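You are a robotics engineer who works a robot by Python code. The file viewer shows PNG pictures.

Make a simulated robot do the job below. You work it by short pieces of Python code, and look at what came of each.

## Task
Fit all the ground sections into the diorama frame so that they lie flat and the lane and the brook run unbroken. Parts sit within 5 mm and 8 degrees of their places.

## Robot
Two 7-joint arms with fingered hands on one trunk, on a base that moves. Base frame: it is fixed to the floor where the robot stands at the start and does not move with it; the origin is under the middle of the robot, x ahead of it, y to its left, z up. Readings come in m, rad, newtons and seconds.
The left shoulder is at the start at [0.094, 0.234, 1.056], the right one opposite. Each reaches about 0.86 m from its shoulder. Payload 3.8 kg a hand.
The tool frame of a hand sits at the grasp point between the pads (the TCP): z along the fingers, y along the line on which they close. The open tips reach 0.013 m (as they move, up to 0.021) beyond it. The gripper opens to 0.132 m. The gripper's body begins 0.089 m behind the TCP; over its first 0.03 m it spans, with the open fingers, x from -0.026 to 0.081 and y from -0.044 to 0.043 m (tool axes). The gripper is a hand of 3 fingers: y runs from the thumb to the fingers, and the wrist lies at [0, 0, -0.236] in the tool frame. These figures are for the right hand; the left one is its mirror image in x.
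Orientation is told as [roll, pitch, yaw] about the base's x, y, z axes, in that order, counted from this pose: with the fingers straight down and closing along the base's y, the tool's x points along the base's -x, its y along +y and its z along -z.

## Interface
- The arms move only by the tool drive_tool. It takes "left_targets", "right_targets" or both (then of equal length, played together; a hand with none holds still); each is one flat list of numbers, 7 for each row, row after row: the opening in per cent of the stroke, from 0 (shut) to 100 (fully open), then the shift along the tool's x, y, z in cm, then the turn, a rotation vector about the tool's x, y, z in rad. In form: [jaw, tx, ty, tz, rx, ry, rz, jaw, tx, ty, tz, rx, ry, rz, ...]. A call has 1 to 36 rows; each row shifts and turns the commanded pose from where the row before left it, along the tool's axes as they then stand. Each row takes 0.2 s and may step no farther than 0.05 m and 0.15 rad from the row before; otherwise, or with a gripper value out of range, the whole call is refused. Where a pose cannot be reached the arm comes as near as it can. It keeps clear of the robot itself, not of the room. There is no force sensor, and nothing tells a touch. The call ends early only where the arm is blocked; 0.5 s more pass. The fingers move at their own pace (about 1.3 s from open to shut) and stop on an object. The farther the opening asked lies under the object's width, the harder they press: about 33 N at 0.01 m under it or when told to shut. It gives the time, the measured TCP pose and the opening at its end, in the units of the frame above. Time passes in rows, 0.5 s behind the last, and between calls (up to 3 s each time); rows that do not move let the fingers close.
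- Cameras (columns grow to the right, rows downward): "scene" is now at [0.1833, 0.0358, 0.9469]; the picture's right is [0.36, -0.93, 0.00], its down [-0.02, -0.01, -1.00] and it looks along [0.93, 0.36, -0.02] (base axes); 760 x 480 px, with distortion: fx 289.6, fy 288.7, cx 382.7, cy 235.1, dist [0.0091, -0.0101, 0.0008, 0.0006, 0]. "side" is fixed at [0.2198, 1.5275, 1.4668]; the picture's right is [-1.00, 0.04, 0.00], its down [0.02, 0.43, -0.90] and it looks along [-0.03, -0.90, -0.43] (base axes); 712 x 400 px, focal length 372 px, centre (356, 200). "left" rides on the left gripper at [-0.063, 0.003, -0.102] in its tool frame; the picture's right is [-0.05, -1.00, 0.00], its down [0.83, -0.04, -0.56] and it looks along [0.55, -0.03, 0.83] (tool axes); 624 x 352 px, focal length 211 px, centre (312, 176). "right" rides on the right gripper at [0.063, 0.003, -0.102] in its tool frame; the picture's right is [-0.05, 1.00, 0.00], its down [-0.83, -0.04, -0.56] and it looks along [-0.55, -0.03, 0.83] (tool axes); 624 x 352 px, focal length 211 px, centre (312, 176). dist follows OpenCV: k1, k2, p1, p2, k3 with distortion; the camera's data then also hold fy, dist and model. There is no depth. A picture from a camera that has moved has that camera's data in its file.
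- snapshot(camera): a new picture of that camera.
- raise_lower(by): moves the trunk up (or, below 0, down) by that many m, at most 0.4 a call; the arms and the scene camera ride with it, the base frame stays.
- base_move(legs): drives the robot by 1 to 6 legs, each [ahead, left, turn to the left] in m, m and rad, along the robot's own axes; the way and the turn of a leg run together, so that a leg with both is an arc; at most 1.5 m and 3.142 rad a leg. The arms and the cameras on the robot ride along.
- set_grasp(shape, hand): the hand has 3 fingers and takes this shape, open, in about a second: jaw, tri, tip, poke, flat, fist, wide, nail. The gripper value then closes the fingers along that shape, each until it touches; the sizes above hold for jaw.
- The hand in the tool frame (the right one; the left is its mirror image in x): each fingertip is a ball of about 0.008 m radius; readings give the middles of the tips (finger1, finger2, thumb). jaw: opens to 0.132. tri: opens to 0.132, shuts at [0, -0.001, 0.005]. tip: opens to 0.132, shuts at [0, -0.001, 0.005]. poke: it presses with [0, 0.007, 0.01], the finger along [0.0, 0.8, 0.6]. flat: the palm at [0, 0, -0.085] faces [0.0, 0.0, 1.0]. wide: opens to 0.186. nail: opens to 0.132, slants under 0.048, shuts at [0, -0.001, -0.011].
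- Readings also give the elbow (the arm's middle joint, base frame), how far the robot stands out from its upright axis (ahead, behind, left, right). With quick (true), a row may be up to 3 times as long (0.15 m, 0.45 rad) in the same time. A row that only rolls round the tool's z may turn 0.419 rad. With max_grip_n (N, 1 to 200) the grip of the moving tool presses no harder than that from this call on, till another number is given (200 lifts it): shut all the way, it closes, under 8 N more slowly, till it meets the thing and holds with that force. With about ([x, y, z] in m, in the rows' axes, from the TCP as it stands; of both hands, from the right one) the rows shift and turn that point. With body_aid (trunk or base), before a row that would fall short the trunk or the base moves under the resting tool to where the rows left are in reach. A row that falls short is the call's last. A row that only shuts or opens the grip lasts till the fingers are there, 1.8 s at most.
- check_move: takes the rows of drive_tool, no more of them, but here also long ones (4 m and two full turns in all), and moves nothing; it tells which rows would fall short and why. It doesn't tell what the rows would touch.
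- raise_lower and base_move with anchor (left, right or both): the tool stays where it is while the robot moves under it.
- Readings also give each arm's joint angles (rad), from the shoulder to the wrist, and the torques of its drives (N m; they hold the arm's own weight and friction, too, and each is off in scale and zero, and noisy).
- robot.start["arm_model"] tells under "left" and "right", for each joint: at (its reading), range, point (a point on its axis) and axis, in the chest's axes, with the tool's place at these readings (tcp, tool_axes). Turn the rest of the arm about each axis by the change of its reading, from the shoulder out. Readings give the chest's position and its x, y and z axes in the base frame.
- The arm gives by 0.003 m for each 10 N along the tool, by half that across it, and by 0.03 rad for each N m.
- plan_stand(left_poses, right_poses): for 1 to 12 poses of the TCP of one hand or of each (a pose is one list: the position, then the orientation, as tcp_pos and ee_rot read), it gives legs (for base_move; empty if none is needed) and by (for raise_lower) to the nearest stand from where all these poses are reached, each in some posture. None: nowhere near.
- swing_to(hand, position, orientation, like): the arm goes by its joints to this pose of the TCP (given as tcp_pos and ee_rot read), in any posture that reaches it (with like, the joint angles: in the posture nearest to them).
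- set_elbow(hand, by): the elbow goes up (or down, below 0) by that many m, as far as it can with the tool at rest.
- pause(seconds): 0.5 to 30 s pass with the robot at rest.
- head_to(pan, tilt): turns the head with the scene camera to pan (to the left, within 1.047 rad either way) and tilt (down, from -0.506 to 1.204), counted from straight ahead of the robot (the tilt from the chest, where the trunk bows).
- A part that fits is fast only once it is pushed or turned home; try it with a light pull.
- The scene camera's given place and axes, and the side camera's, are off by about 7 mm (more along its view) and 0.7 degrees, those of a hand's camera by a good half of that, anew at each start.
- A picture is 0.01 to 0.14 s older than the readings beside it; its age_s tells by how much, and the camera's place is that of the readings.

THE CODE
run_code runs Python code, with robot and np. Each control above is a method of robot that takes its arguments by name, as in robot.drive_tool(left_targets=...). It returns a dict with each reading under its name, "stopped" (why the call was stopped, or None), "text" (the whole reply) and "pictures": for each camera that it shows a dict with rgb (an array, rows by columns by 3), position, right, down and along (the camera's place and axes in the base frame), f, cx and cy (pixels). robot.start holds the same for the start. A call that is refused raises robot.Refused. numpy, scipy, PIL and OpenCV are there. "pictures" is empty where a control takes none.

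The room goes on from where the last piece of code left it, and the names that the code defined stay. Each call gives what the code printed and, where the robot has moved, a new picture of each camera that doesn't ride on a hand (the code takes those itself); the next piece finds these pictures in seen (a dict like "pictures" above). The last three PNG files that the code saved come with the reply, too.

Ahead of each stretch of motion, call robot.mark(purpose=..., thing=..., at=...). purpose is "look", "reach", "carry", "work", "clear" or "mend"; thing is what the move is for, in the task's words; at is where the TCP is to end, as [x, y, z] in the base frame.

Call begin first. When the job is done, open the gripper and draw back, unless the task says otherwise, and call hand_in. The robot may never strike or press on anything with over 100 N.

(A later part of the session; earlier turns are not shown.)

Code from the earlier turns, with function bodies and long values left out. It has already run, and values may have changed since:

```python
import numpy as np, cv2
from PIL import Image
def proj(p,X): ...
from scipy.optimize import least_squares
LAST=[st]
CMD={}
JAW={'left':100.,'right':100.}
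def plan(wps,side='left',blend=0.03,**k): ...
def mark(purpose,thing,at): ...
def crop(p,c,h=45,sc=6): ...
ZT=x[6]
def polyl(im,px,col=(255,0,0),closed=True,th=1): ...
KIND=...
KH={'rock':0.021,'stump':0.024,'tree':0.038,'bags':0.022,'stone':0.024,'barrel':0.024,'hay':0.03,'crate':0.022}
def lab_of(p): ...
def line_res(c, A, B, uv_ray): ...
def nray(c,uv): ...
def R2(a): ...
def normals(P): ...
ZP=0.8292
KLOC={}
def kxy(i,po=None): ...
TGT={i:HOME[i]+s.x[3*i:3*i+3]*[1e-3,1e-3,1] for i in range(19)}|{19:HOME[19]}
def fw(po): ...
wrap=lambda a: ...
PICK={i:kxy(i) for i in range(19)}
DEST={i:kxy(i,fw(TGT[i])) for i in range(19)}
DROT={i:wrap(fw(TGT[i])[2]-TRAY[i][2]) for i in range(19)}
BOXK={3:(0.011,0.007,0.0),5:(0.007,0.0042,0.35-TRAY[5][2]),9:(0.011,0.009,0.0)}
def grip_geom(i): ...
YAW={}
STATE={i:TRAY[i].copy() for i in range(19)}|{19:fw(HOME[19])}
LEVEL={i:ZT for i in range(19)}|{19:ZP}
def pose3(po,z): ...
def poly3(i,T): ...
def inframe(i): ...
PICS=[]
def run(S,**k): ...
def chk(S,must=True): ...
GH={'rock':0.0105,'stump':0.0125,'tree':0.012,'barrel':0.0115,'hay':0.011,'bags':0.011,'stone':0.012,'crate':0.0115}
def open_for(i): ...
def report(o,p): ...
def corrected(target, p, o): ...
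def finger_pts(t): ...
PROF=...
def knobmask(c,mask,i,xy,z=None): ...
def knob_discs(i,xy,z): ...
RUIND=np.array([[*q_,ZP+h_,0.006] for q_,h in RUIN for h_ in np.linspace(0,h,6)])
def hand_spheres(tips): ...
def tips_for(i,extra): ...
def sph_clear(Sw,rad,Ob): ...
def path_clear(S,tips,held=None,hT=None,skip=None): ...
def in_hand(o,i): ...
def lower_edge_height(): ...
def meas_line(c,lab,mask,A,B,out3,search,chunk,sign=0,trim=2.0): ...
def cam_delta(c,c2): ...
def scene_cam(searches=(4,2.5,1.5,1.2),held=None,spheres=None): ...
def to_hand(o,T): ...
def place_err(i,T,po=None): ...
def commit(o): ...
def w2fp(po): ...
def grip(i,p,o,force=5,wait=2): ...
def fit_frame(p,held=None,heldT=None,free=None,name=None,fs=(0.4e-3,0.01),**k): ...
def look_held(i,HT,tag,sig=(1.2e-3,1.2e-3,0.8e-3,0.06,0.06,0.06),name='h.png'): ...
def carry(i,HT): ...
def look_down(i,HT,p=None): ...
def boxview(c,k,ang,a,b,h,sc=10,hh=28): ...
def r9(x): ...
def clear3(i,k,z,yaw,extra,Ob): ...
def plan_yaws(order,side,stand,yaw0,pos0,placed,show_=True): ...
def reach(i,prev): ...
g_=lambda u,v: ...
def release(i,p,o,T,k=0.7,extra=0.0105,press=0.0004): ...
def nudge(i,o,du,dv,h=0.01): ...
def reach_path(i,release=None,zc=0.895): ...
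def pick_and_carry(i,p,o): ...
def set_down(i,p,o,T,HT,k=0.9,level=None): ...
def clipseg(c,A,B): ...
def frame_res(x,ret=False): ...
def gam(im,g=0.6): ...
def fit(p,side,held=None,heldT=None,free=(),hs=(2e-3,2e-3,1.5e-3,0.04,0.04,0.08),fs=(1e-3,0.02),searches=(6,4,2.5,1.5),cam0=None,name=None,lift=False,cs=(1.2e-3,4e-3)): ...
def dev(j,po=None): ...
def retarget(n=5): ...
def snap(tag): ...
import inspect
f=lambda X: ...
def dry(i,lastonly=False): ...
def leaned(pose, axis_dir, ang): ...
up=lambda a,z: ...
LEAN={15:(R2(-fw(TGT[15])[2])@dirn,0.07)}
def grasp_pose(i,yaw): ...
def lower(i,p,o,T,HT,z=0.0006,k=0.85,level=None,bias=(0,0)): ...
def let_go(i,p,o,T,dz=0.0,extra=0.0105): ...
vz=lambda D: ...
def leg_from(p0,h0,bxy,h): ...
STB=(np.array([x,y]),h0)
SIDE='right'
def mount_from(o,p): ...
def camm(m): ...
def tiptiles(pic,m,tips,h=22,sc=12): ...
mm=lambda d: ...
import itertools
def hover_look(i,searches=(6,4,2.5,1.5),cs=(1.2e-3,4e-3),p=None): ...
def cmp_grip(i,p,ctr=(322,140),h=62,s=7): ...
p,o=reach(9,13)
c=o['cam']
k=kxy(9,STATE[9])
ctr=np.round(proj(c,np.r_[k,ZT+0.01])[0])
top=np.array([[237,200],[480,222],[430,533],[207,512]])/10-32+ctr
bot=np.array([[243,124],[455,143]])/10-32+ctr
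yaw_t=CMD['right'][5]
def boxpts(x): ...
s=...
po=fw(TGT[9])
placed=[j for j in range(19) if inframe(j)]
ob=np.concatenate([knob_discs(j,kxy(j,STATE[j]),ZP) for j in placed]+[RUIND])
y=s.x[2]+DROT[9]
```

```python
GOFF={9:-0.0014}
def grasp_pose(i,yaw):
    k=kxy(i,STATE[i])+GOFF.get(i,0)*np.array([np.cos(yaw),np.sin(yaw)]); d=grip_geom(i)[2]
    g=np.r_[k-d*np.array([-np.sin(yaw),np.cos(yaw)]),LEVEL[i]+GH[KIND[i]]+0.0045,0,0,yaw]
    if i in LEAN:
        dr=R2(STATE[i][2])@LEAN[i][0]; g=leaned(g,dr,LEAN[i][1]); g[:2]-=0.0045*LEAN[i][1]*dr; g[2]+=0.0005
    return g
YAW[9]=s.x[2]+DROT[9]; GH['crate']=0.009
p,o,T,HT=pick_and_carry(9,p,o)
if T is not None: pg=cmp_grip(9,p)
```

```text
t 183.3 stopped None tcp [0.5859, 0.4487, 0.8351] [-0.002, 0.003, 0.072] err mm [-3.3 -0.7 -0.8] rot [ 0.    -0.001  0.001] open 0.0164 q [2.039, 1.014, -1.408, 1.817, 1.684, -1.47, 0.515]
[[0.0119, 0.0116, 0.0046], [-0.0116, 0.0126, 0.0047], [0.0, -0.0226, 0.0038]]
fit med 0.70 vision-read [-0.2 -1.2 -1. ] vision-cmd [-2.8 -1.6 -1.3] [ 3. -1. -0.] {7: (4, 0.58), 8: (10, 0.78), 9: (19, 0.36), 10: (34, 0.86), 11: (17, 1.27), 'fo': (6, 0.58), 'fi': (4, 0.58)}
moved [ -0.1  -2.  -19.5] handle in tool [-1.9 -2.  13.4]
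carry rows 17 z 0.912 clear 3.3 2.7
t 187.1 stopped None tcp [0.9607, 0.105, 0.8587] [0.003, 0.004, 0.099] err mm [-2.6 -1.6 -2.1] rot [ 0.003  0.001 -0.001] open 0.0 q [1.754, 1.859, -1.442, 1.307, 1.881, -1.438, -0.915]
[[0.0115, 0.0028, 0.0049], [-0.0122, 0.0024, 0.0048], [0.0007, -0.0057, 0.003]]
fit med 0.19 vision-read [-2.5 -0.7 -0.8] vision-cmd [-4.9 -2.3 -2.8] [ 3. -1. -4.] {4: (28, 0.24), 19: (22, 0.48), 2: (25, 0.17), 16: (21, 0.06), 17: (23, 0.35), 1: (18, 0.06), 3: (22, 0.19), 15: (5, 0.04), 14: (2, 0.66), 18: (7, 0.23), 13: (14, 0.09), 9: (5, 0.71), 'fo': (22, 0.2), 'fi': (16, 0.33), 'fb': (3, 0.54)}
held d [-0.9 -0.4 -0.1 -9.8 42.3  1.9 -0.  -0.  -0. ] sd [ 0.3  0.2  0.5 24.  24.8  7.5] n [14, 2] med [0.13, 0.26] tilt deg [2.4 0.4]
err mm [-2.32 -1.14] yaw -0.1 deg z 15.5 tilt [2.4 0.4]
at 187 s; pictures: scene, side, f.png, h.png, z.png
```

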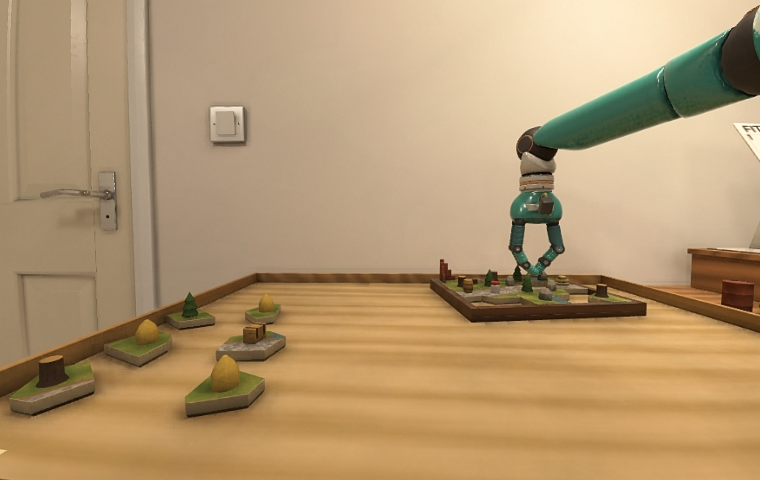

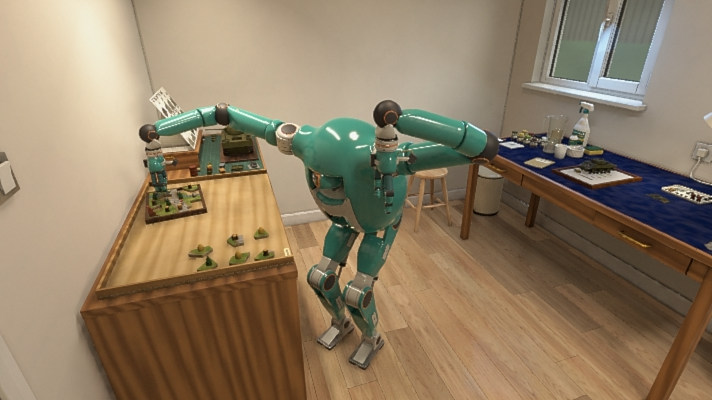

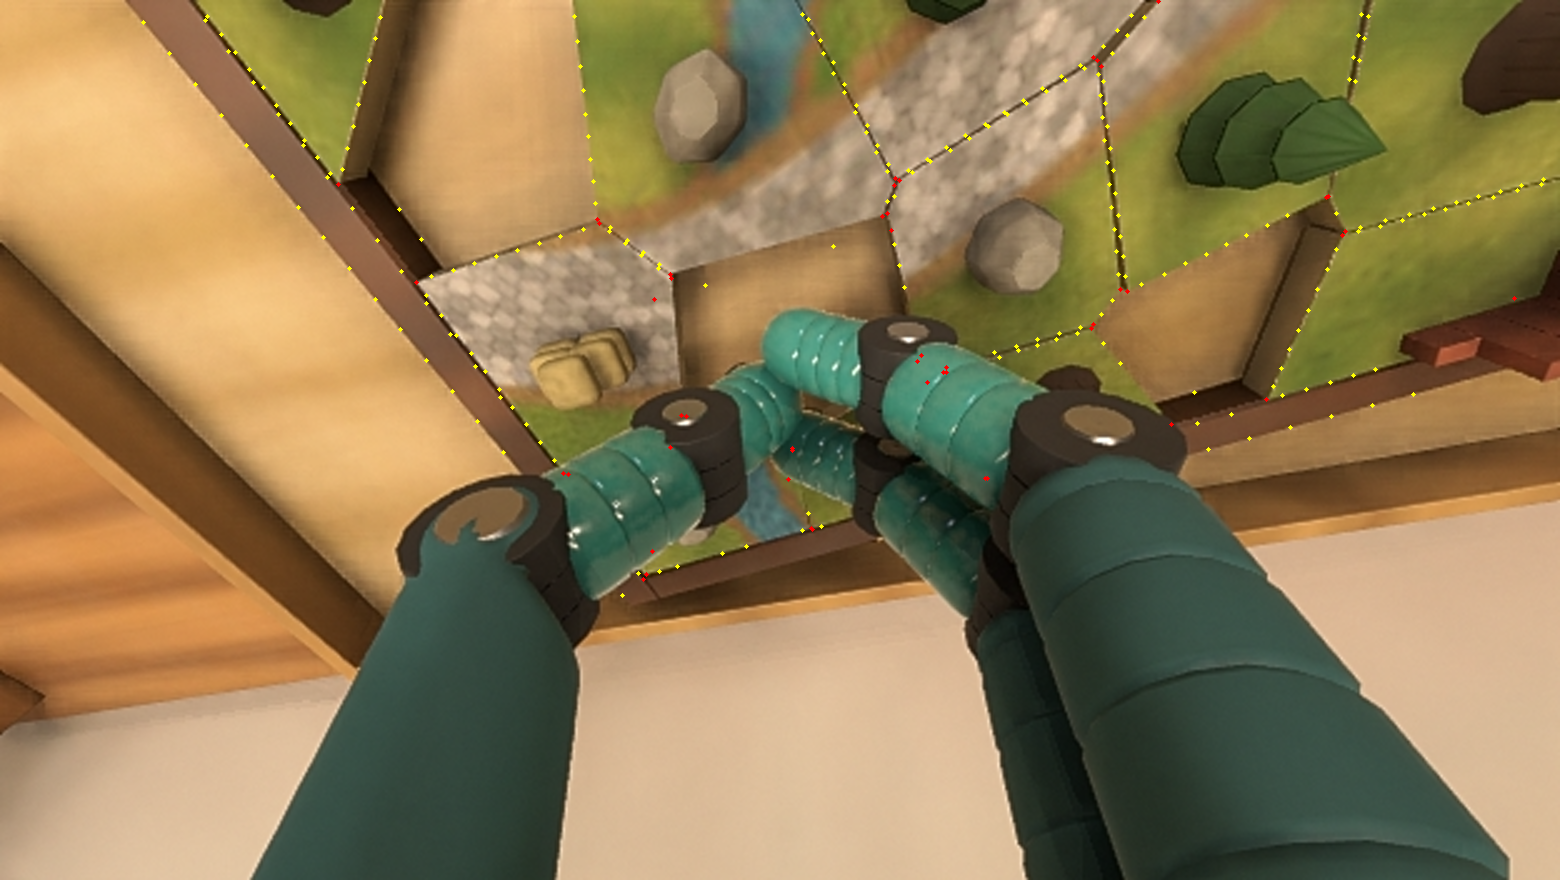

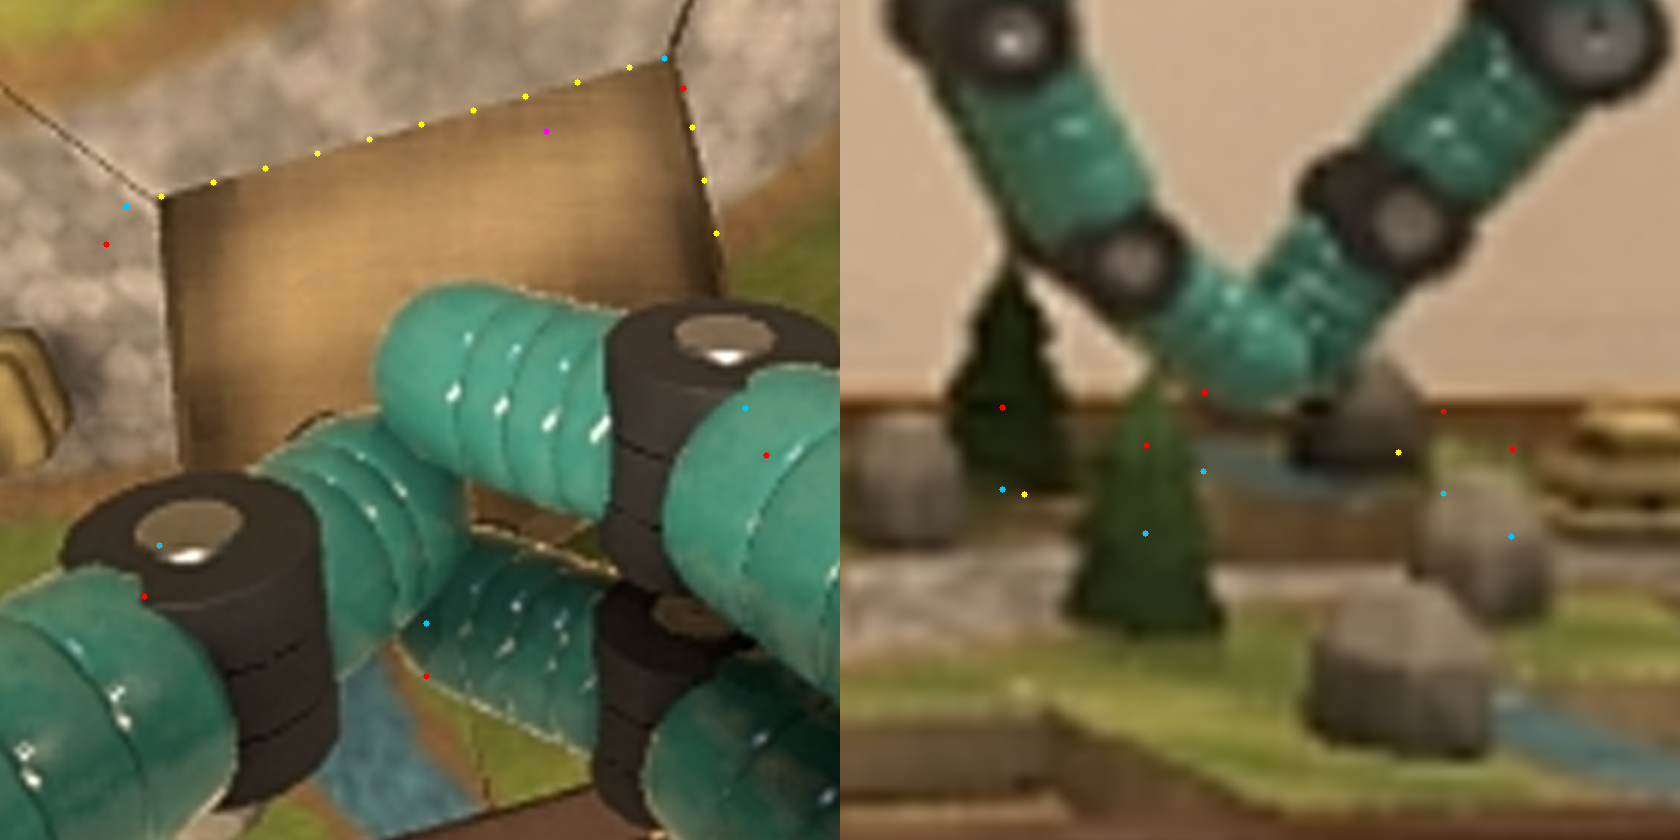

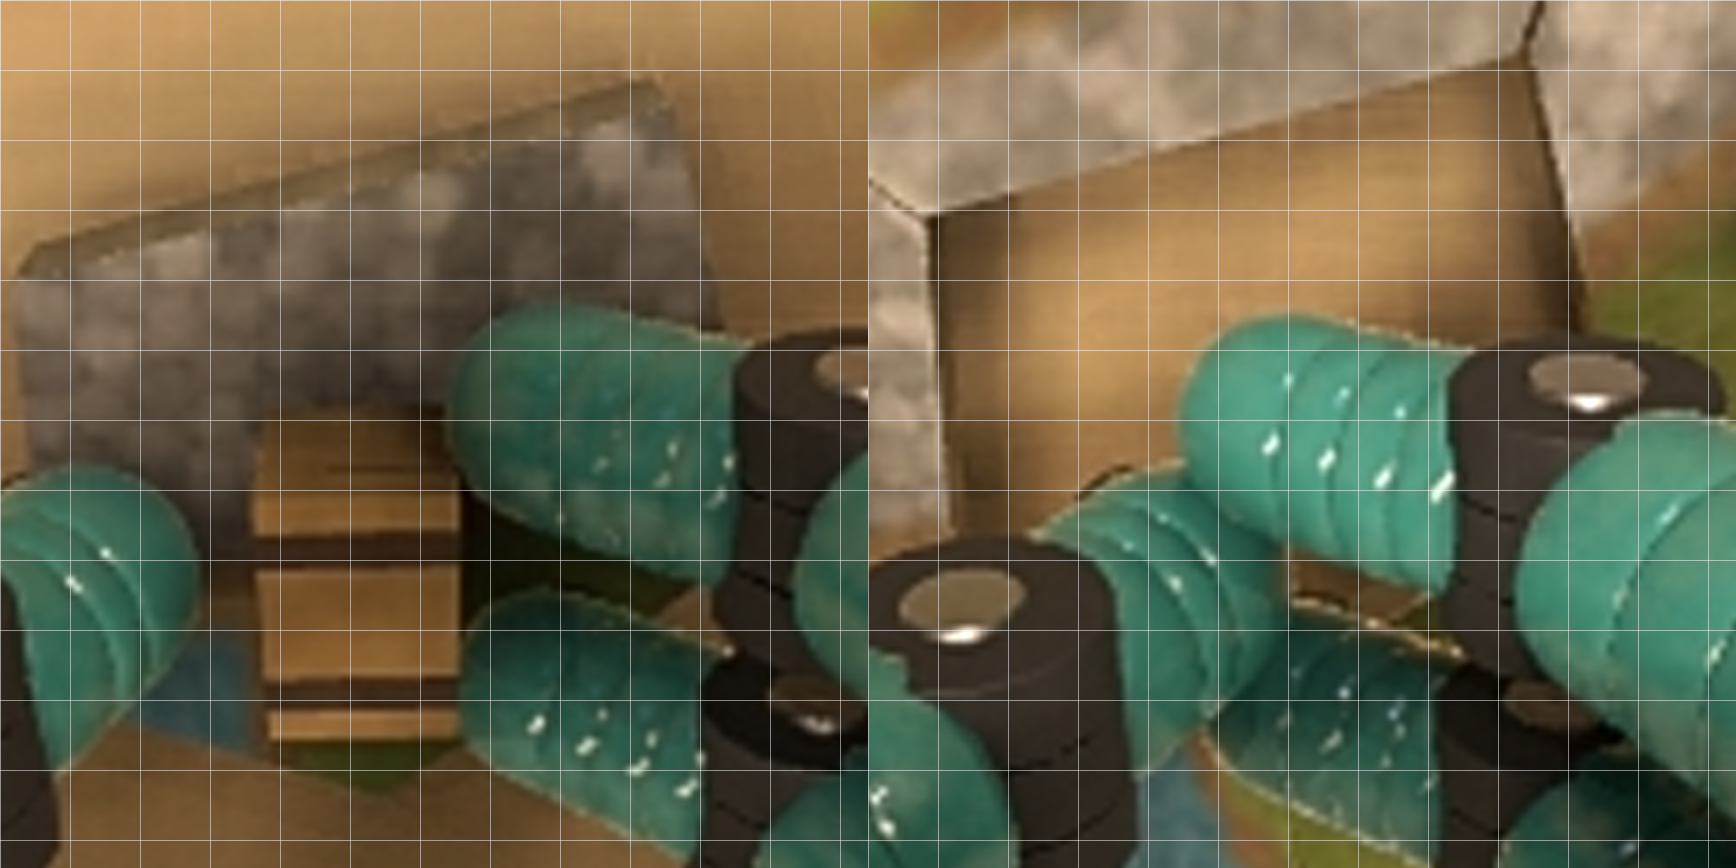

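```python
st9=STATE[9].copy(); del STATE[9]
try:
    STATE[9]=st9; sc=scene_cam(held=9)
finally: STATE[9]=st9
Image.fromarray(crop(sc,(250,343),45,12)).save('z.png')
def scene_piece(i,sc,x0,searches=(6,4,2.5,1.5,1.2)):
    lab=lab_of(sc); x=x0.copy()
    for s_ in searches:
        V=poly3(i,pose3(x,LEVEL[i])); n=normals(V[:,:2]); m=np.zeros(lab.shape[:2],np.uint8)
        for j in range(19): knobmask(sc,m,j,kxy(j,x if j==i else STATE[j]),LEVEL[j])
        fac=((sc['position'][:2]-V[:,:2])*n).sum(1)>0; ms=[]
        for j in range(len(V)):
            for uv,w in meas_line(sc,lab,m,V[j],V[(j+1)%len(V)],np.r_[n[j],0],s_*0.6,7,0,1.5): ms.append((j,(j+1)%len(V),0,0,uv,w))
            if fac[j]!=fac[j-1]:
                for uv,w in meas_line(sc,lab,m,V[j]-[0,0,.0005],V[j]-[0,0,.0085],np.r_[n[j]+n[j-1],0],s_,7,0,1): ms.append((j,j,.0005,.0085,uv,w))
        a,b,za,zb,UV,w=[np.array(t) for t in zip(*ms)]; NR=nray(sc,UV)
        def res(x):
            V=poly3(i,pose3(x,LEVEL[i])); return np.r_[line_res(sc,V[a]-np.outer(za,[0,0,1]),V[b]-np.outer(zb,[0,0,1]),NR)*w/0.3,(x-x0)/[.01,.01,.2]]
        r=least_squares(res,x,loss='cauchy',f_scale=max(1.5,s_),x_scale=[1e-3,1e-3,.03]); x=r.x
    return x,np.median(np.abs(r.fun[:-3])),len(w)
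best=[]
for dx in(-0.004,0.003):
  for dy in(-0.008,):
    for da in(-0.15,0,0.15):
        x,md,n_=scene_piece(9,sc,st9+[dx,dy,da]); print(((x-st9)*1e3).round(1),round(md,2),n_); best.append((md,tuple(x)))
x9=np.array(sorted(best)[0][1]); im=crop(sc,(250,343),45,12).copy(); polyl(im,(proj(sc,poly3(9,pose3(x9,ZT)))-[250,343]+45)*12); 
k=kxy(9,x9); a,b,an=BOXK[9]; B=k+np.array([[b,a],[-b,a],[-b,-a],[b,-a]])@R2(an+x9[2]).T; polyl(im,(proj(sc,np.c_[B,np.full(4,ZT+KH['crate'])])-[250,343]+45)*12,(0,255,255))
Image.fromarray(im).save('z.png')
```

```text
[ 1.1 -6.5 40.2] 0.29 14
[ 1.1 -6.5 41.4] 0.3 14
[ 1.1 -6.5 43.1] 0.31 14
[ 1.1 -6.5 40.2] 0.29 14
[ 1.1 -6.5 41.4] 0.3 14
[ 1.1 -6.5 43.1] 0.32 14
at 187 s; pictures: z.png
```

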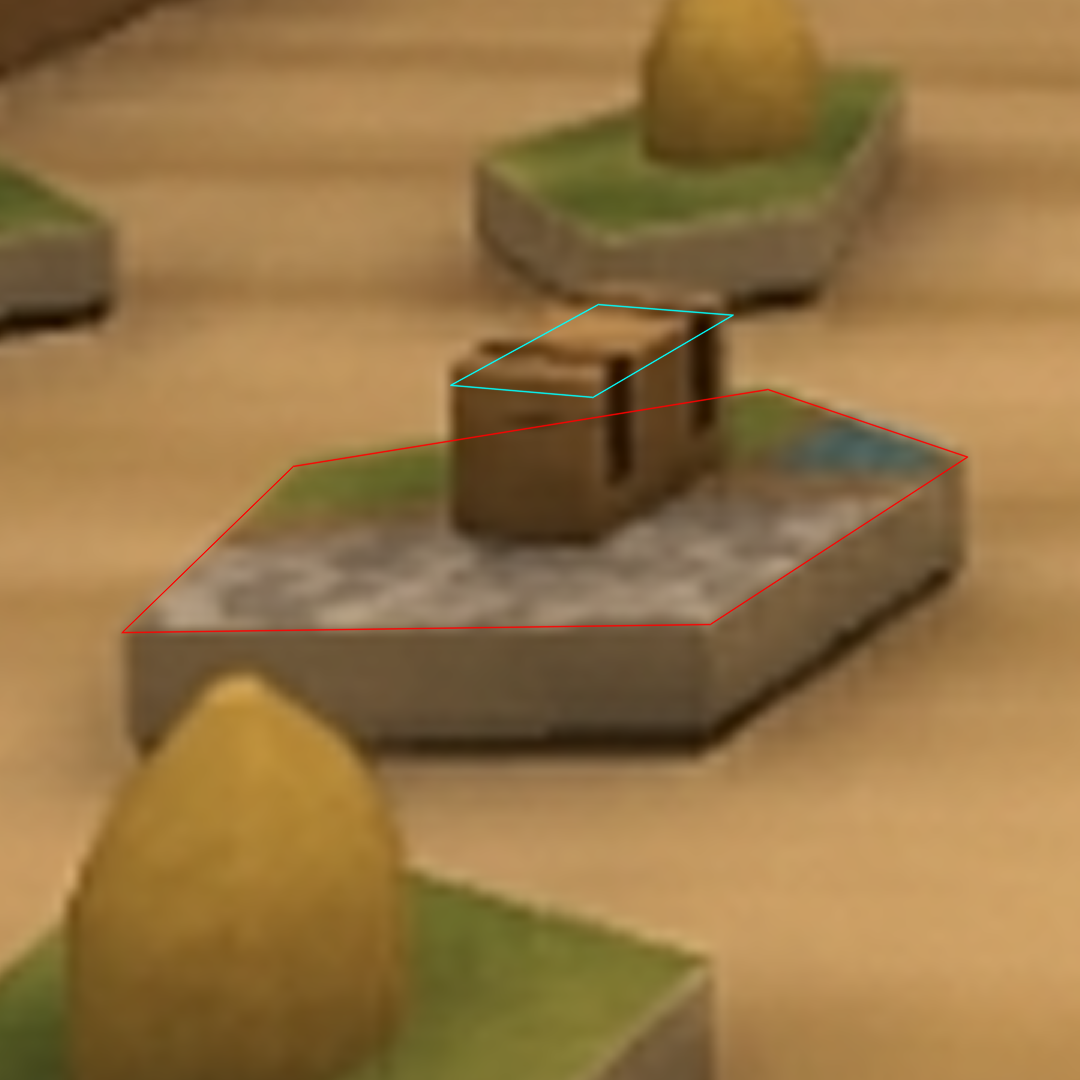

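```python
STATE[9]=x9.copy(); GOFF={}; KH['crate']=0.0153; PROF['crate']=([0,15.3],[12.5,12.5]); GH['crate']=0.011
PICK[9]=kxy(9,STATE[9]); DROT[9]=wrap(fw(TGT[9])[2]-STATE[9][2])
ax=wrap(BOXK[9][2]+np.pi/2+STATE[9][2]); YAW[9]=ax+np.pi+DROT[9]; print(ax,YAW[9],DROT[9])
g,t=dry(9)
OFFS=np.array([-0.0035,-0.0013,-0.0018])
S,g=reach_path(9,release=None); chk(S); print(S[:,[0,1,2,5,6]].round(3))
mark('mend','ground section',g); r=run(S)
p,o=hover_look(9)
```

```text
0.1060569605905668 3.21729916311983 -0.030350451060529693
9 [0.594 0.442 0.839 0.    0.    3.248] [0.965 0.104 0.847 0.    0.    3.217]
right hand would fall short: row 2, 3, 4, 5 (row 2: joint 1, 3, 7 at its end (1 is at the shoulder); short by 0.016 m and 0.105 rad; another posture of the arm reaches the last pose; with body_aid the robot looks for a place from which the rows are in reach)
right fingertips at the last pose, as now bent (base frame): [[0.974, 0.101, 0.841], [0.95, 0.101, 0.841], [0.961, 0.109, 0.843]]
reach rows 25 z 0.895 clear 10.6
[[ 0.961  0.108  0.882  0.116  0.   ]
 [ 0.946  0.122  0.895  0.248  0.   ]
 [ 0.93   0.137  0.895  0.384 24.188]
 [ 0.914  0.151  0.895  0.52  24.188]
 [ 0.898  0.166  0.895  0.656 24.188]
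 [ 0.882  0.18   0.895  0.791 24.188]
 [ 0.866  0.195  0.895  0.927 24.188]
 [ 0.85   0.209  0.895  1.063 24.188]
 [ 0.834  0.224  0.895  1.199 24.188]
 [ 0.818  0.238  0.895  1.335 24.188]
 [ 0.802  0.253  0.895  1.471 24.188]
 [ 0.786  0.267  0.895  1.607 24.188]
 [ 0.77   0.282  0.895  1.743 24.188]
 [ 0.754  0.296  0.895  1.879 24.188]
 [ 0.738  0.311  0.895  2.015 24.188]
 [ 0.722  0.326  0.895  2.151 24.188]
 [ 0.706  0.34   0.895  2.286 24.188]
 [ 0.69   0.355  0.895  2.422 24.188]
 [ 0.674  0.369  0.895  2.558 24.188]
 [ 0.658  0.384  0.895  2.694 24.188]
 [ 0.642  0.398  0.895  2.83  24.188]
 [ 0.626  0.413  0.895  2.966 24.188]
 [ 0.61   0.427  0.895  3.102 24.188]
 [ 0.596  0.44   0.884  3.228 24.188]
 [ 0.593  0.443  0.864  3.248 24.188]]
t 192.8 stopped None tcp [0.5915, 0.4448, 0.863] [0.003, 0.0, -3.035] err mm [-1.7  2.2 -1.1] rot [-0.003 -0.     0.001] open 0.0302 q [2.018, 1.033, -1.29, 1.826, 1.695, -1.578, -2.662]
fit med 0.57 vision-read [-0.9 -0.6 -2.6] vision-cmd [-2.7  0.7 -3.3] [-3.  1. -5.] {7: (5, 0.49), 8: (21, 0.86), 10: (15, 0.48), 11: (9, 0.38), 12: (6, 0.68), 9: (21, 0.36)}
section off by [-0.3 -0.2 -5.7]
at 193 s; pictures: scene, side, f.png, k.png
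```

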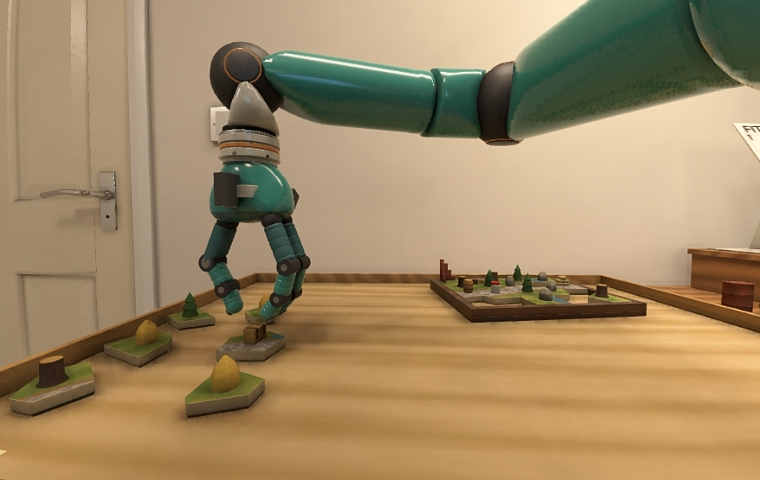

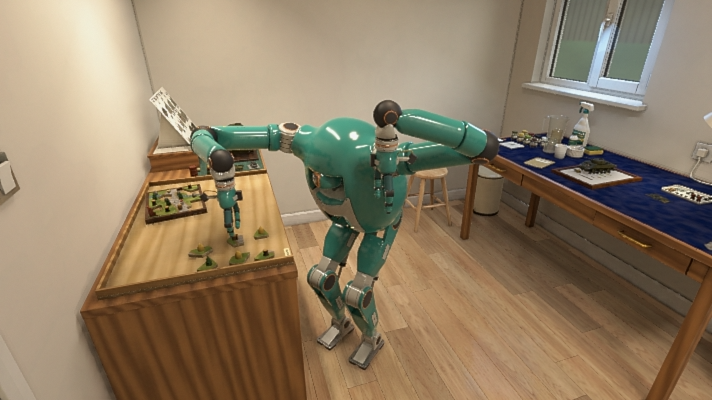

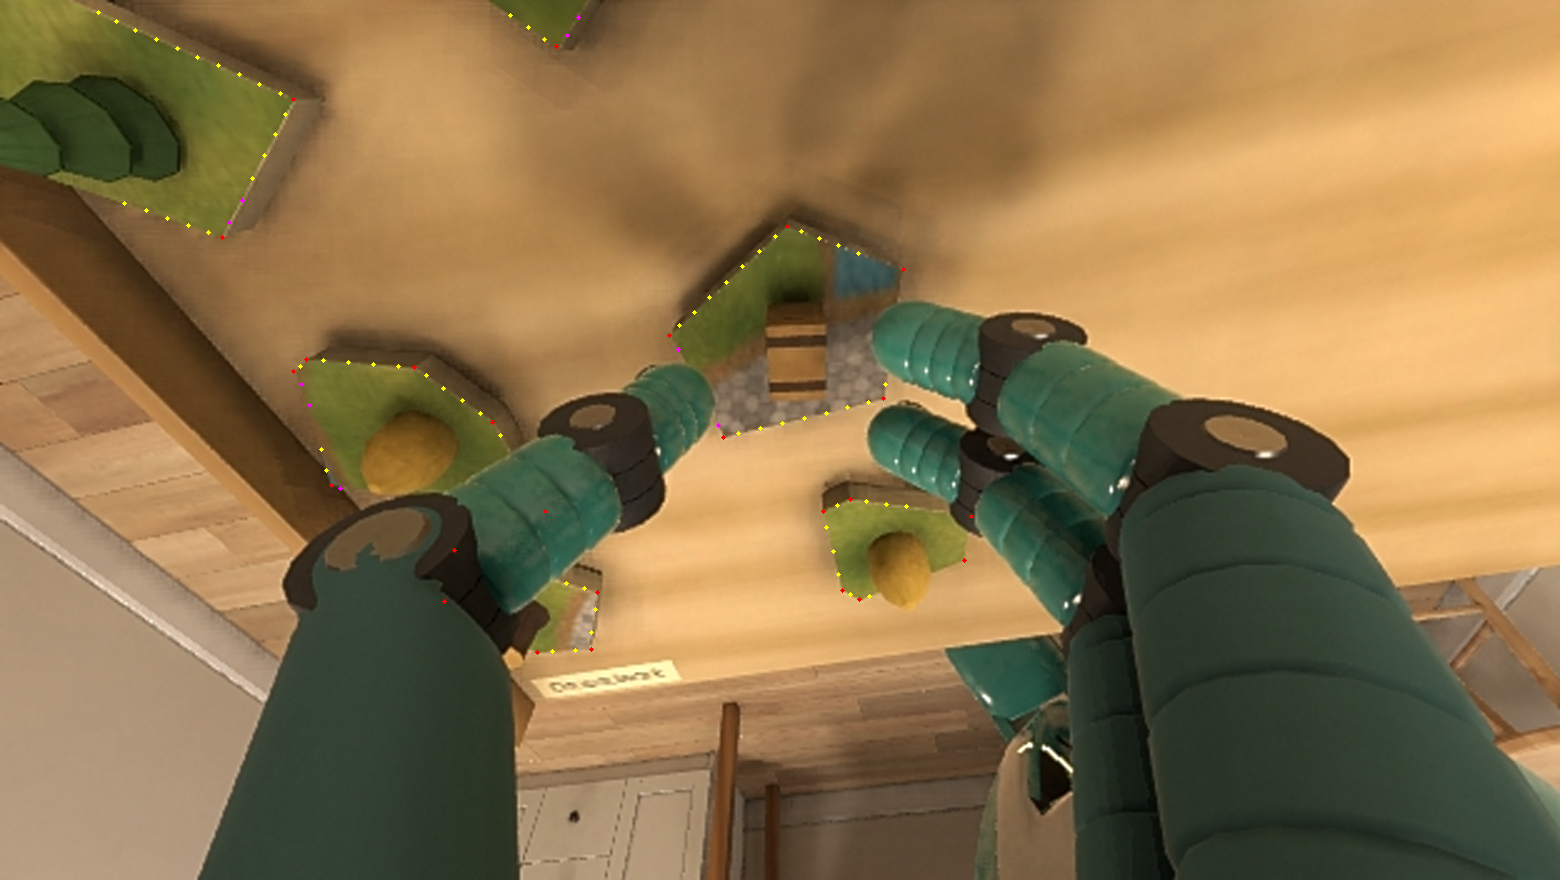

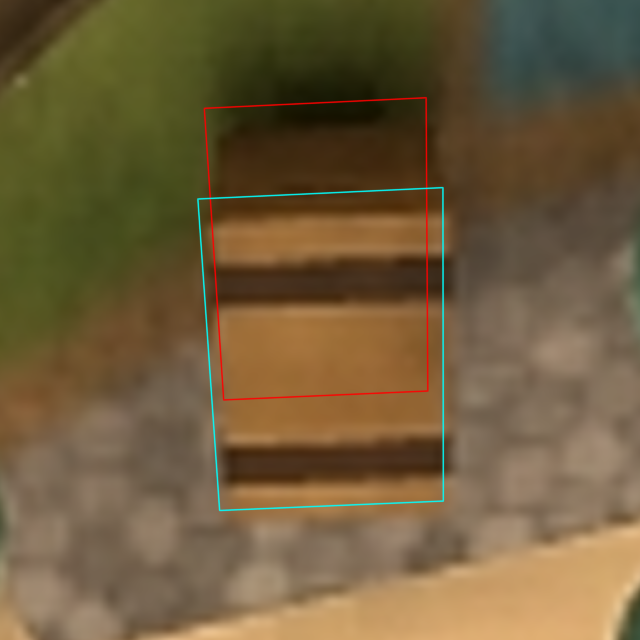

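```python
c=o['cam']; k=kxy(9,STATE[9]); ctr=np.round(proj(c,np.r_[k,ZT+0.01])[0])
top=np.array([[213,218],[453,210],[452,514],[228,520]])/10-32+ctr; bot=np.array([[220,130],[432,120]])/10-32+ctr
p1=[a for a in PICS if a['tag']=='pick9'][0]; c1=p1['fit']['cam']
k1=np.array([0.5866303,0.44693258]); ctr1=np.round(proj(c1,np.r_[k1,ZT+0.01])[0]); top1=np.array([[237,200],[480,222],[430,533],[207,512]])/10-32+ctr1; bot1=np.array([[243,124],[455,143]])/10-32+ctr1
def both(x):
    out=[]
    for cc,st_,pts_,flip in((c1,st9,np.r_[top1,bot1],0),(c,STATE[9],np.r_[top,bot],np.pi)):
        C=st_[:2]+R2(st_[2])@x[:2]; out.append((proj(cc,boxpts(np.r_[C,x[2]+st_[2]+flip,x[3:]]))-pts_).ravel())
    return np.concatenate(out)
s2=least_squares(both,np.r_[KLOC[9],BOXK[9][2]+np.pi/2,0.0103,0.007,0.015],x_scale=[1e-3,1e-3,.05,1e-3,1e-3,1e-3]); print(s2.x.round(4),KLOC[9].round(4),s2.fun.round(1))
KLOC[9]=s2.x[:2].copy(); KH['crate']=s2.x[5]; BOXK[9]=(s2.x[4],s2.x[3],s2.x[2])
PICK[9]=kxy(9,STATE[9]); po=fw(TGT[9]); DEST[9]=po[:2]+R2(po[2])@KLOC[9]; DROT[9]=wrap(po[2]-STATE[9][2])
YAW[9]=wrap(s2.x[2]+STATE[9][2])+np.pi/2+DROT[9]; print(YAW[9],grip_geom(9))
ob=np.concatenate([knob_discs(j,kxy(j,STATE[j]),ZP) for j in placed]+[RUIND]); print([round(clear3(9,DEST[9],ZP,YAW[9],e,ob)*1e3,1) for e in(0,0.003,0.0055)])
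g,t=dry(9)
print(LAST[0]['text'].split('right joints allow')[-1][:60])
src=inspect.getsource(plan_yaws).replace("j1=qa[6]+yp-aza; j2=qb[6]+y-azb","j1=-(yp-aza)-0.65; j2=-(y-azb)-0.92").replace("qa,_,aza=q7_of(side,PICK[i],0,0.84,stand); qb,_,azb=q7_of(side,DEST[i],0,0.85,stand)","sh_=stand[0]+R2(stand[1])@[0.094,-0.234]; aza=np.arctan2(*(PICK[i]-sh_)[::-1]); azb=np.arctan2(*(DEST[i]-sh_)[::-1])").replace("def plan_yaws","def plan_yaws_r")
exec(src)
rr=[]
for perm in itertools.permutations([11,7,10,8,12]):
    if perm.index(7)<perm.index(10) and perm.index(8)<perm.index(12): rr.append((round(plan_yaws_r(list(perm),'right',STB,YAW[9],DEST[9],placed+[9],show_=False)[1],1),perm))
rr.sort(); print(rr[:8])
out,tot=plan_yaws_r(list(rr[0][1]),'right',STB,YAW[9],DEST[9],placed+[9])
```

```text
[ 1.6000e-03 -2.0000e-03  5.9313e+00  9.9000e-03  6.9000e-03  1.5900e-02] [ 0.0024 -0.0019] [-0.3  0.3 -0.7  0.7 -0.7 -0.3 -0.3 -0.4 -0.3 -1.   0.  -0.5 -0.4  0.2
 -0.3  0.2 -0.6 -0.2 -0.3 -0.1 -0.6 -0.6 -0.  -0.3]
1.6349186716055923 (np.float64(0.016083230697576195), np.float64(0.017901235937185733), np.float64(0.00040900261980476903), np.float64(0.016984466634761927))
[np.float64(9.1), np.float64(8.9), np.float64(8.1)]
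9 [0.593 0.442 0.839 0.    0.    1.66 ] [0.964 0.105 0.846 0.    0.    1.635]
every row is in reach
right fingertips at the last pose, as now bent (base frame): [[0.937, 0.091, 0.84], [0.936, 0.115, 0.84], [0.986, 0.106, 0.842]]
 a turn about the tool's z of: [5.76, -0.349]
trunk travel l
[(np.float64(7.1), (8, 12, 7, 10, 11)), (np.float64(7.4), (7, 11, 8, 10, 12)), (np.float64(7.5), (7, 10, 11, 8, 12)), (np.float64(7.8), (8, 7, 12, 10, 11)), (np.float64(8.0), (7, 10, 8, 12, 11)), (np.float64(8.4), (7, 8, 12, 10, 11)), (np.float64(8.4), (7, 11, 8, 12, 10)), (np.float64(8.4), (7, 11, 10, 8, 12))]
cost 7.1
8 pick yaw 1.25 place -1.10 clear 11.9 8.6 q7 -0.66 0.48
12 pick yaw -1.13 place 1.26 clear 16.2 17.3 q7 1.99 -1.78
7 pick yaw 1.15 place 0.06 clear 7.5 30.0 q7 -0.71 -1.00
10 pick yaw -0.35 place 0.18 clear 9.4 16.4 q7 1.06 -1.09
11 pick yaw 0.05 place 1.90 clear 6.8 30.0 q7 0.68 -2.52
at 193 s; pictures: scene, side
```

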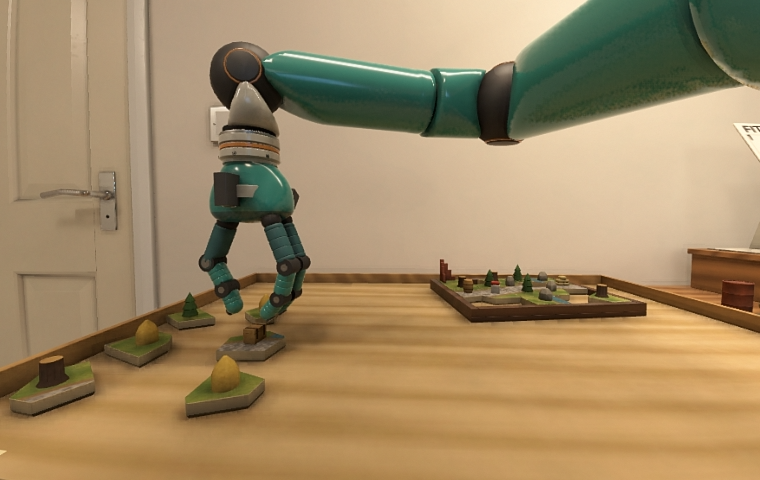

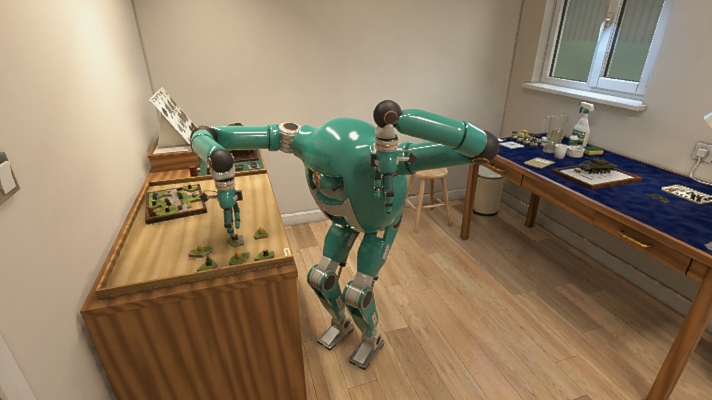

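```python
g=grasp_pose(9,YAW[9]-DROT[9]); hv=g.copy(); hv[2]=0.8555; hv[:2]-=np.array([-0.0026,-0.0003]); a=CMD['right'].copy(); print(a,hv)
fr_=np.cumsum([0.14,0.24,0.24,0.24,0.14]); S=np.array([np.r_[a+(hv-a)*f_,open_for(9)] for f_ in fr_]); print(path_clear(S,LAST[0]['right_fingertips'],skip=9))
chk(S); mark('mend','ground section',g)
try: r=run(S)
except robot.Refused as e:
    print('refused',e); S=plan([np.r_[hv,open_for(9)]],side='right'); r=run(S)
p,o=hover_look(9)
```

```text
[0.59324509 0.44259574 0.86409236 0.         0.         3.24764961] [0.59162355 0.44136111 0.8555     0.         0.         1.65955873]
(np.float64(0.047672618359847804), 1)
refused row 2 steps farther than a row can; nothing moved
t 195.9 stopped None tcp [0.5896, 0.4436, 0.8544] [-0.003, 0.001, 1.653] err mm [-2.   2.2 -1.1] rot [-0.001 -0.003 -0.007] open 0.0332 q [2.077, 1.049, -1.382, 1.843, 1.719, -1.511, -1.065]
fit med 0.63 vision-read [-0.2 -1.7 -1.8] vision-cmd [-1.7 -0.1 -2.2] [-1.  2. -9.] {7: (4, 0.58), 8: (11, 0.31), 10: (13, 0.22), 11: (28, 0.76), 12: (2, 0.98), 9: (26, 0.65)}
section off by [ 0.2 -0.  -0.1]
at 196 s; pictures: scene, side, f.png, k.png
```

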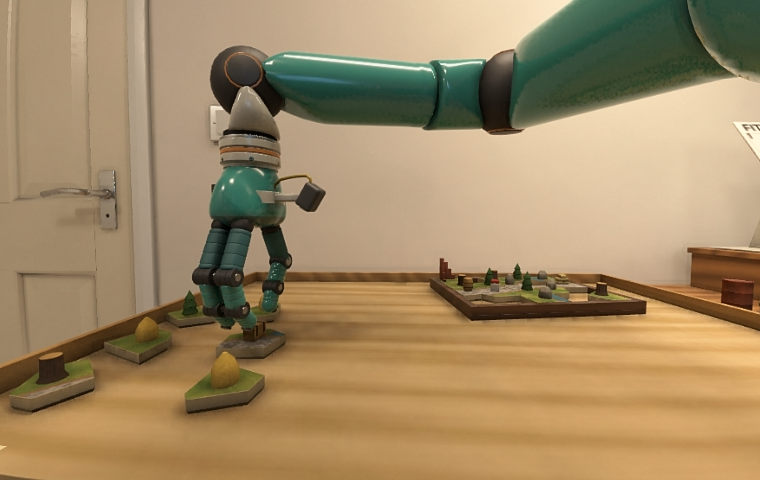

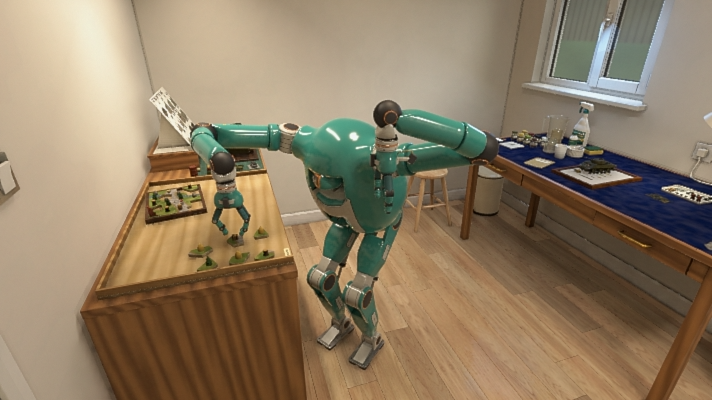

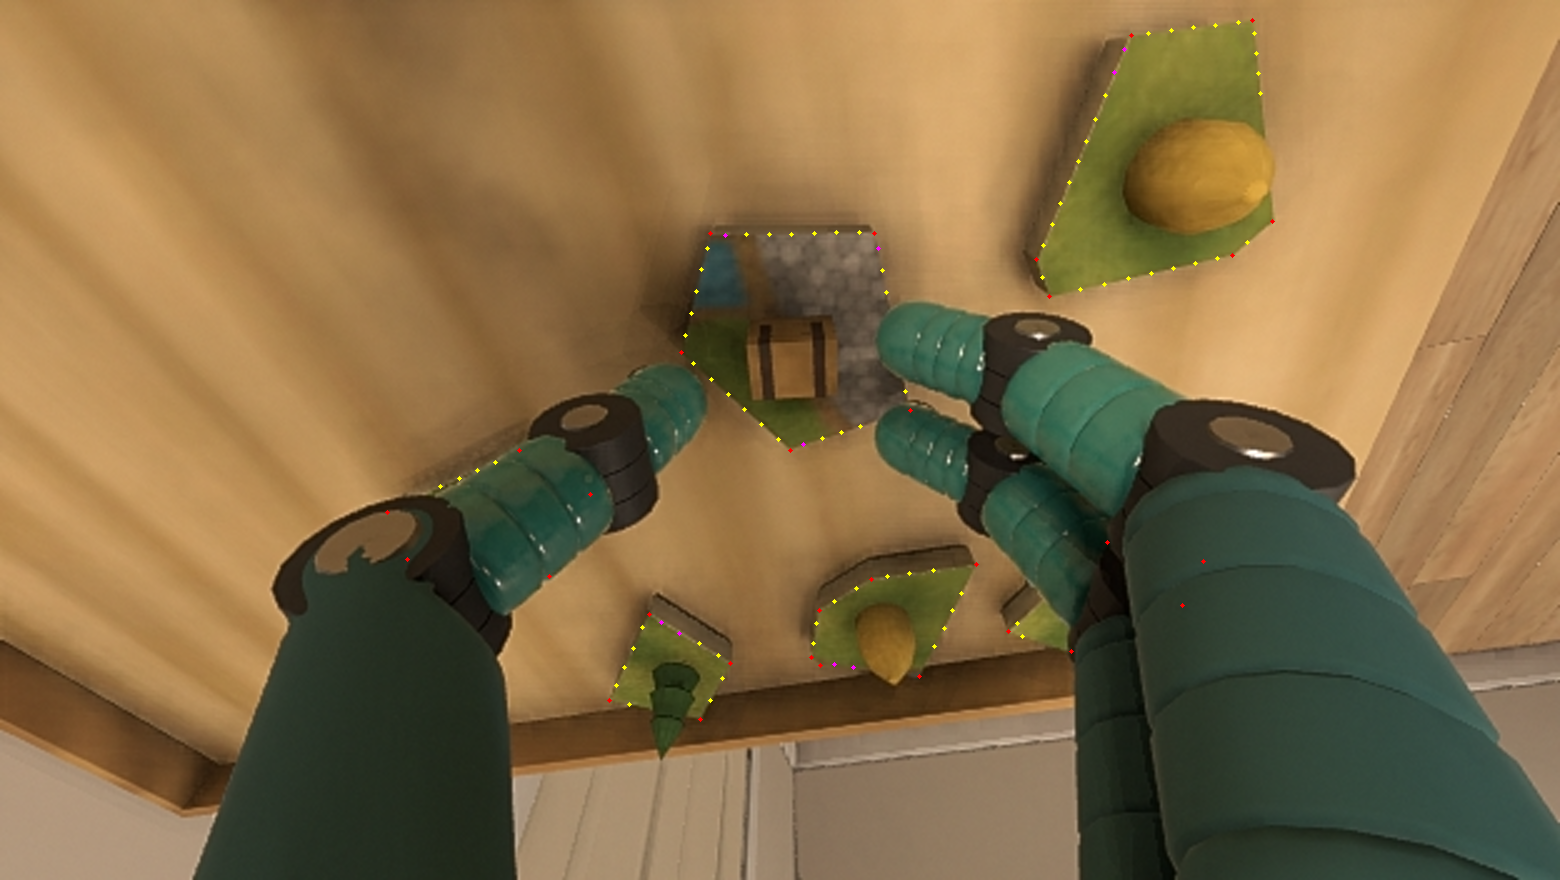

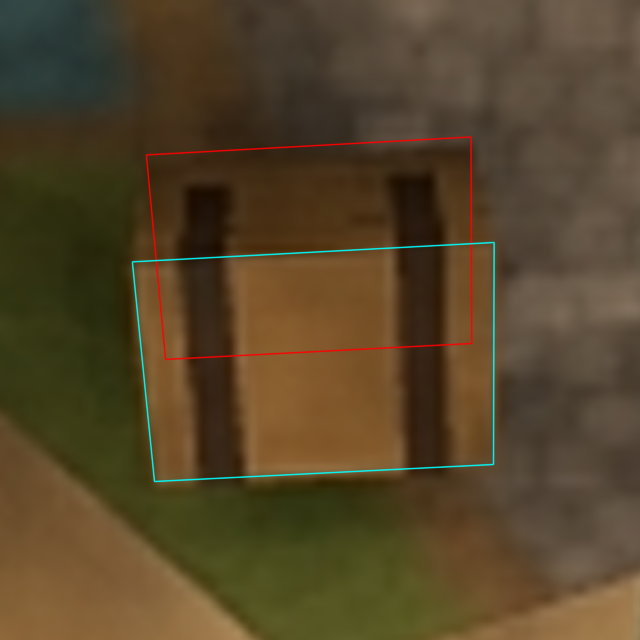

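```python
def grip(i,p,o,force=5,wait=1):
    g0=grasp_pose(i,YAW[i]-DROT[i]); g=corrected(g0,p,o); g[2]=0.5*g[2]+0.5*(g0[2]+0.0012)
    S=plan([np.r_[g,JAW[SIDE]]],side=SIDE,vmax=0.016,v0=0.6,v1=0.4,acc=0.5); S=np.r_[S,[np.r_[g,0]]*(1+wait)]
    r=run(S,max_grip_n=force); print(r[SIDE+'_fingertips'])
    p=snap('grip%d'%i); o=fit(p,SIDE,free=[i],fs=(2e-3,0.08),name='f.png'); report(o,p); HT=in_hand(o,i)
    print('moved',(o['x'][12:]*1000).round(1),'handle in tool',((HT[0]+HT[1]@np.r_[KLOC[i],0])*1000).round(1)); return p,o,HT
def grip_ok(i,p,o,HT):
    kt=HT[0]+HT[1]@np.r_[KLOC[i],0]; tips=np.array(LAST[0][SIDE+'_fingertips']); yf,yt,_,op=grip_geom(i)
    span=tips[:2,1].mean()-tips[2,1]; print('span',round(span*1e3,1),'expected',round((yf+yt)*1e3,1),'thumb gap',round((kt[1]-tips[2,1]-yt)*1e3,1))
    return not(o['stats'].get(i,(0,9))[0]<7 or o['stats'][i][1]>1.2 or abs(o['x'][14])>0.2 or abs(tips[0,1]-tips[1,1])>0.0065 or abs(kt[0])>0.003 or span>yf+yt+0.0015 or span<yf+yt-0.007 or kt[1]-tips[2,1]-yt>0.0022)
def pick_and_carry(i,p,o):
    p,o,HT=grip(i,p,o,5,1)
    if not grip_ok(i,p,o,HT):
        Image.fromarray(crop(p,(322,140),62,7)).save('z.png'); print('CHECK THE GRIP'); return p,o,None,HT
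    res=carry(i,HT); cmp_grip(i,res[0]); return res
nudge(9,o,0,5)
mark('reach','ground section',grasp_pose(9,YAW[9]-DROT[9]))
p,o,T,HT=pick_and_carry(9,p,o)
```

```text
handle shift [-0.   0.3]
t 198.0 stopped None tcp [0.5894, 0.441, 0.8381] [-0.001, 0.001, 1.662] err mm [-1.5 -0.5 -0.4] rot [-0.002  0.001 -0.006] open 0.0139 q [2.047, 1.042, -1.393, 1.848, 1.689, -1.489, -1.066]
[[0.0124, 0.0158, 0.0065], [-0.0124, 0.015, 0.0056], [-0.0002, -0.0161, 0.0046]]
fit med 0.56 vision-read [ 0.7 -0.5 -1.3] vision-cmd [-1.8 -0.4 -2.1] [-2.  6. -6.] {7: (1, 3.01), 8: (12, 0.31), 10: (14, 0.36), 11: (33, 0.73), 9: (17, 0.47)}
moved [-0.7  0.1  2.2] handle in tool [-0.4  0.9 15.1]
span 31.5 expected 34.0 thumb gap -0.9
carry rows 17 z 0.912 clear 11.0 3.1
t 201.9 stopped None tcp [0.9601, 0.1033, 0.8627] [0.006, 0.007, 1.63] err mm [-4.3 -1.6  0.4] rot [-0.007  0.001 -0.005] open 0.0139 q [1.672, 1.854, -1.349, 1.299, 1.873, -1.457, -2.443]
[[0.0124, 0.015, 0.0052], [-0.0124, 0.015, 0.0056], [-0.0002, -0.0161, 0.0046]]
fit med 0.20 vision-read [-1.4 -0.6 -1.5] vision-cmd [-5.2 -1.8 -0.7] [-5.  2. -9.] {4: (5, 0.27), 19: (8, 0.32), 2: (5, 0.84), 16: (2, 0.54), 17: (19, 0.19), 0: (12, 0.16), 1: (2, 0.1), 3: (27, 0.52), 15: (30, 0.09), 14: (4, 0.43), 18: (10, 0.31), 13: (6, 0.77), 9: (14, 0.28), 'fo': (31, 0.13), 'fi': (26, 0.32), 'fb': (5, 0.92)}
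held d [ -0.4   0.3   0.    3.7 -29.4   6.6   0.    0.    0.1] sd [ 0.2  0.1  0.4  6.9 17.9  4.7] n [23, 3] med [0.33, 0.44] tilt deg [-1.6  0.1]
err mm [-1.54  0.43] yaw -0.1 deg z 17.3 tilt [-1.6  0.1]
at 202 s; pictures: scene, side, f.png, h.png, z.png
```

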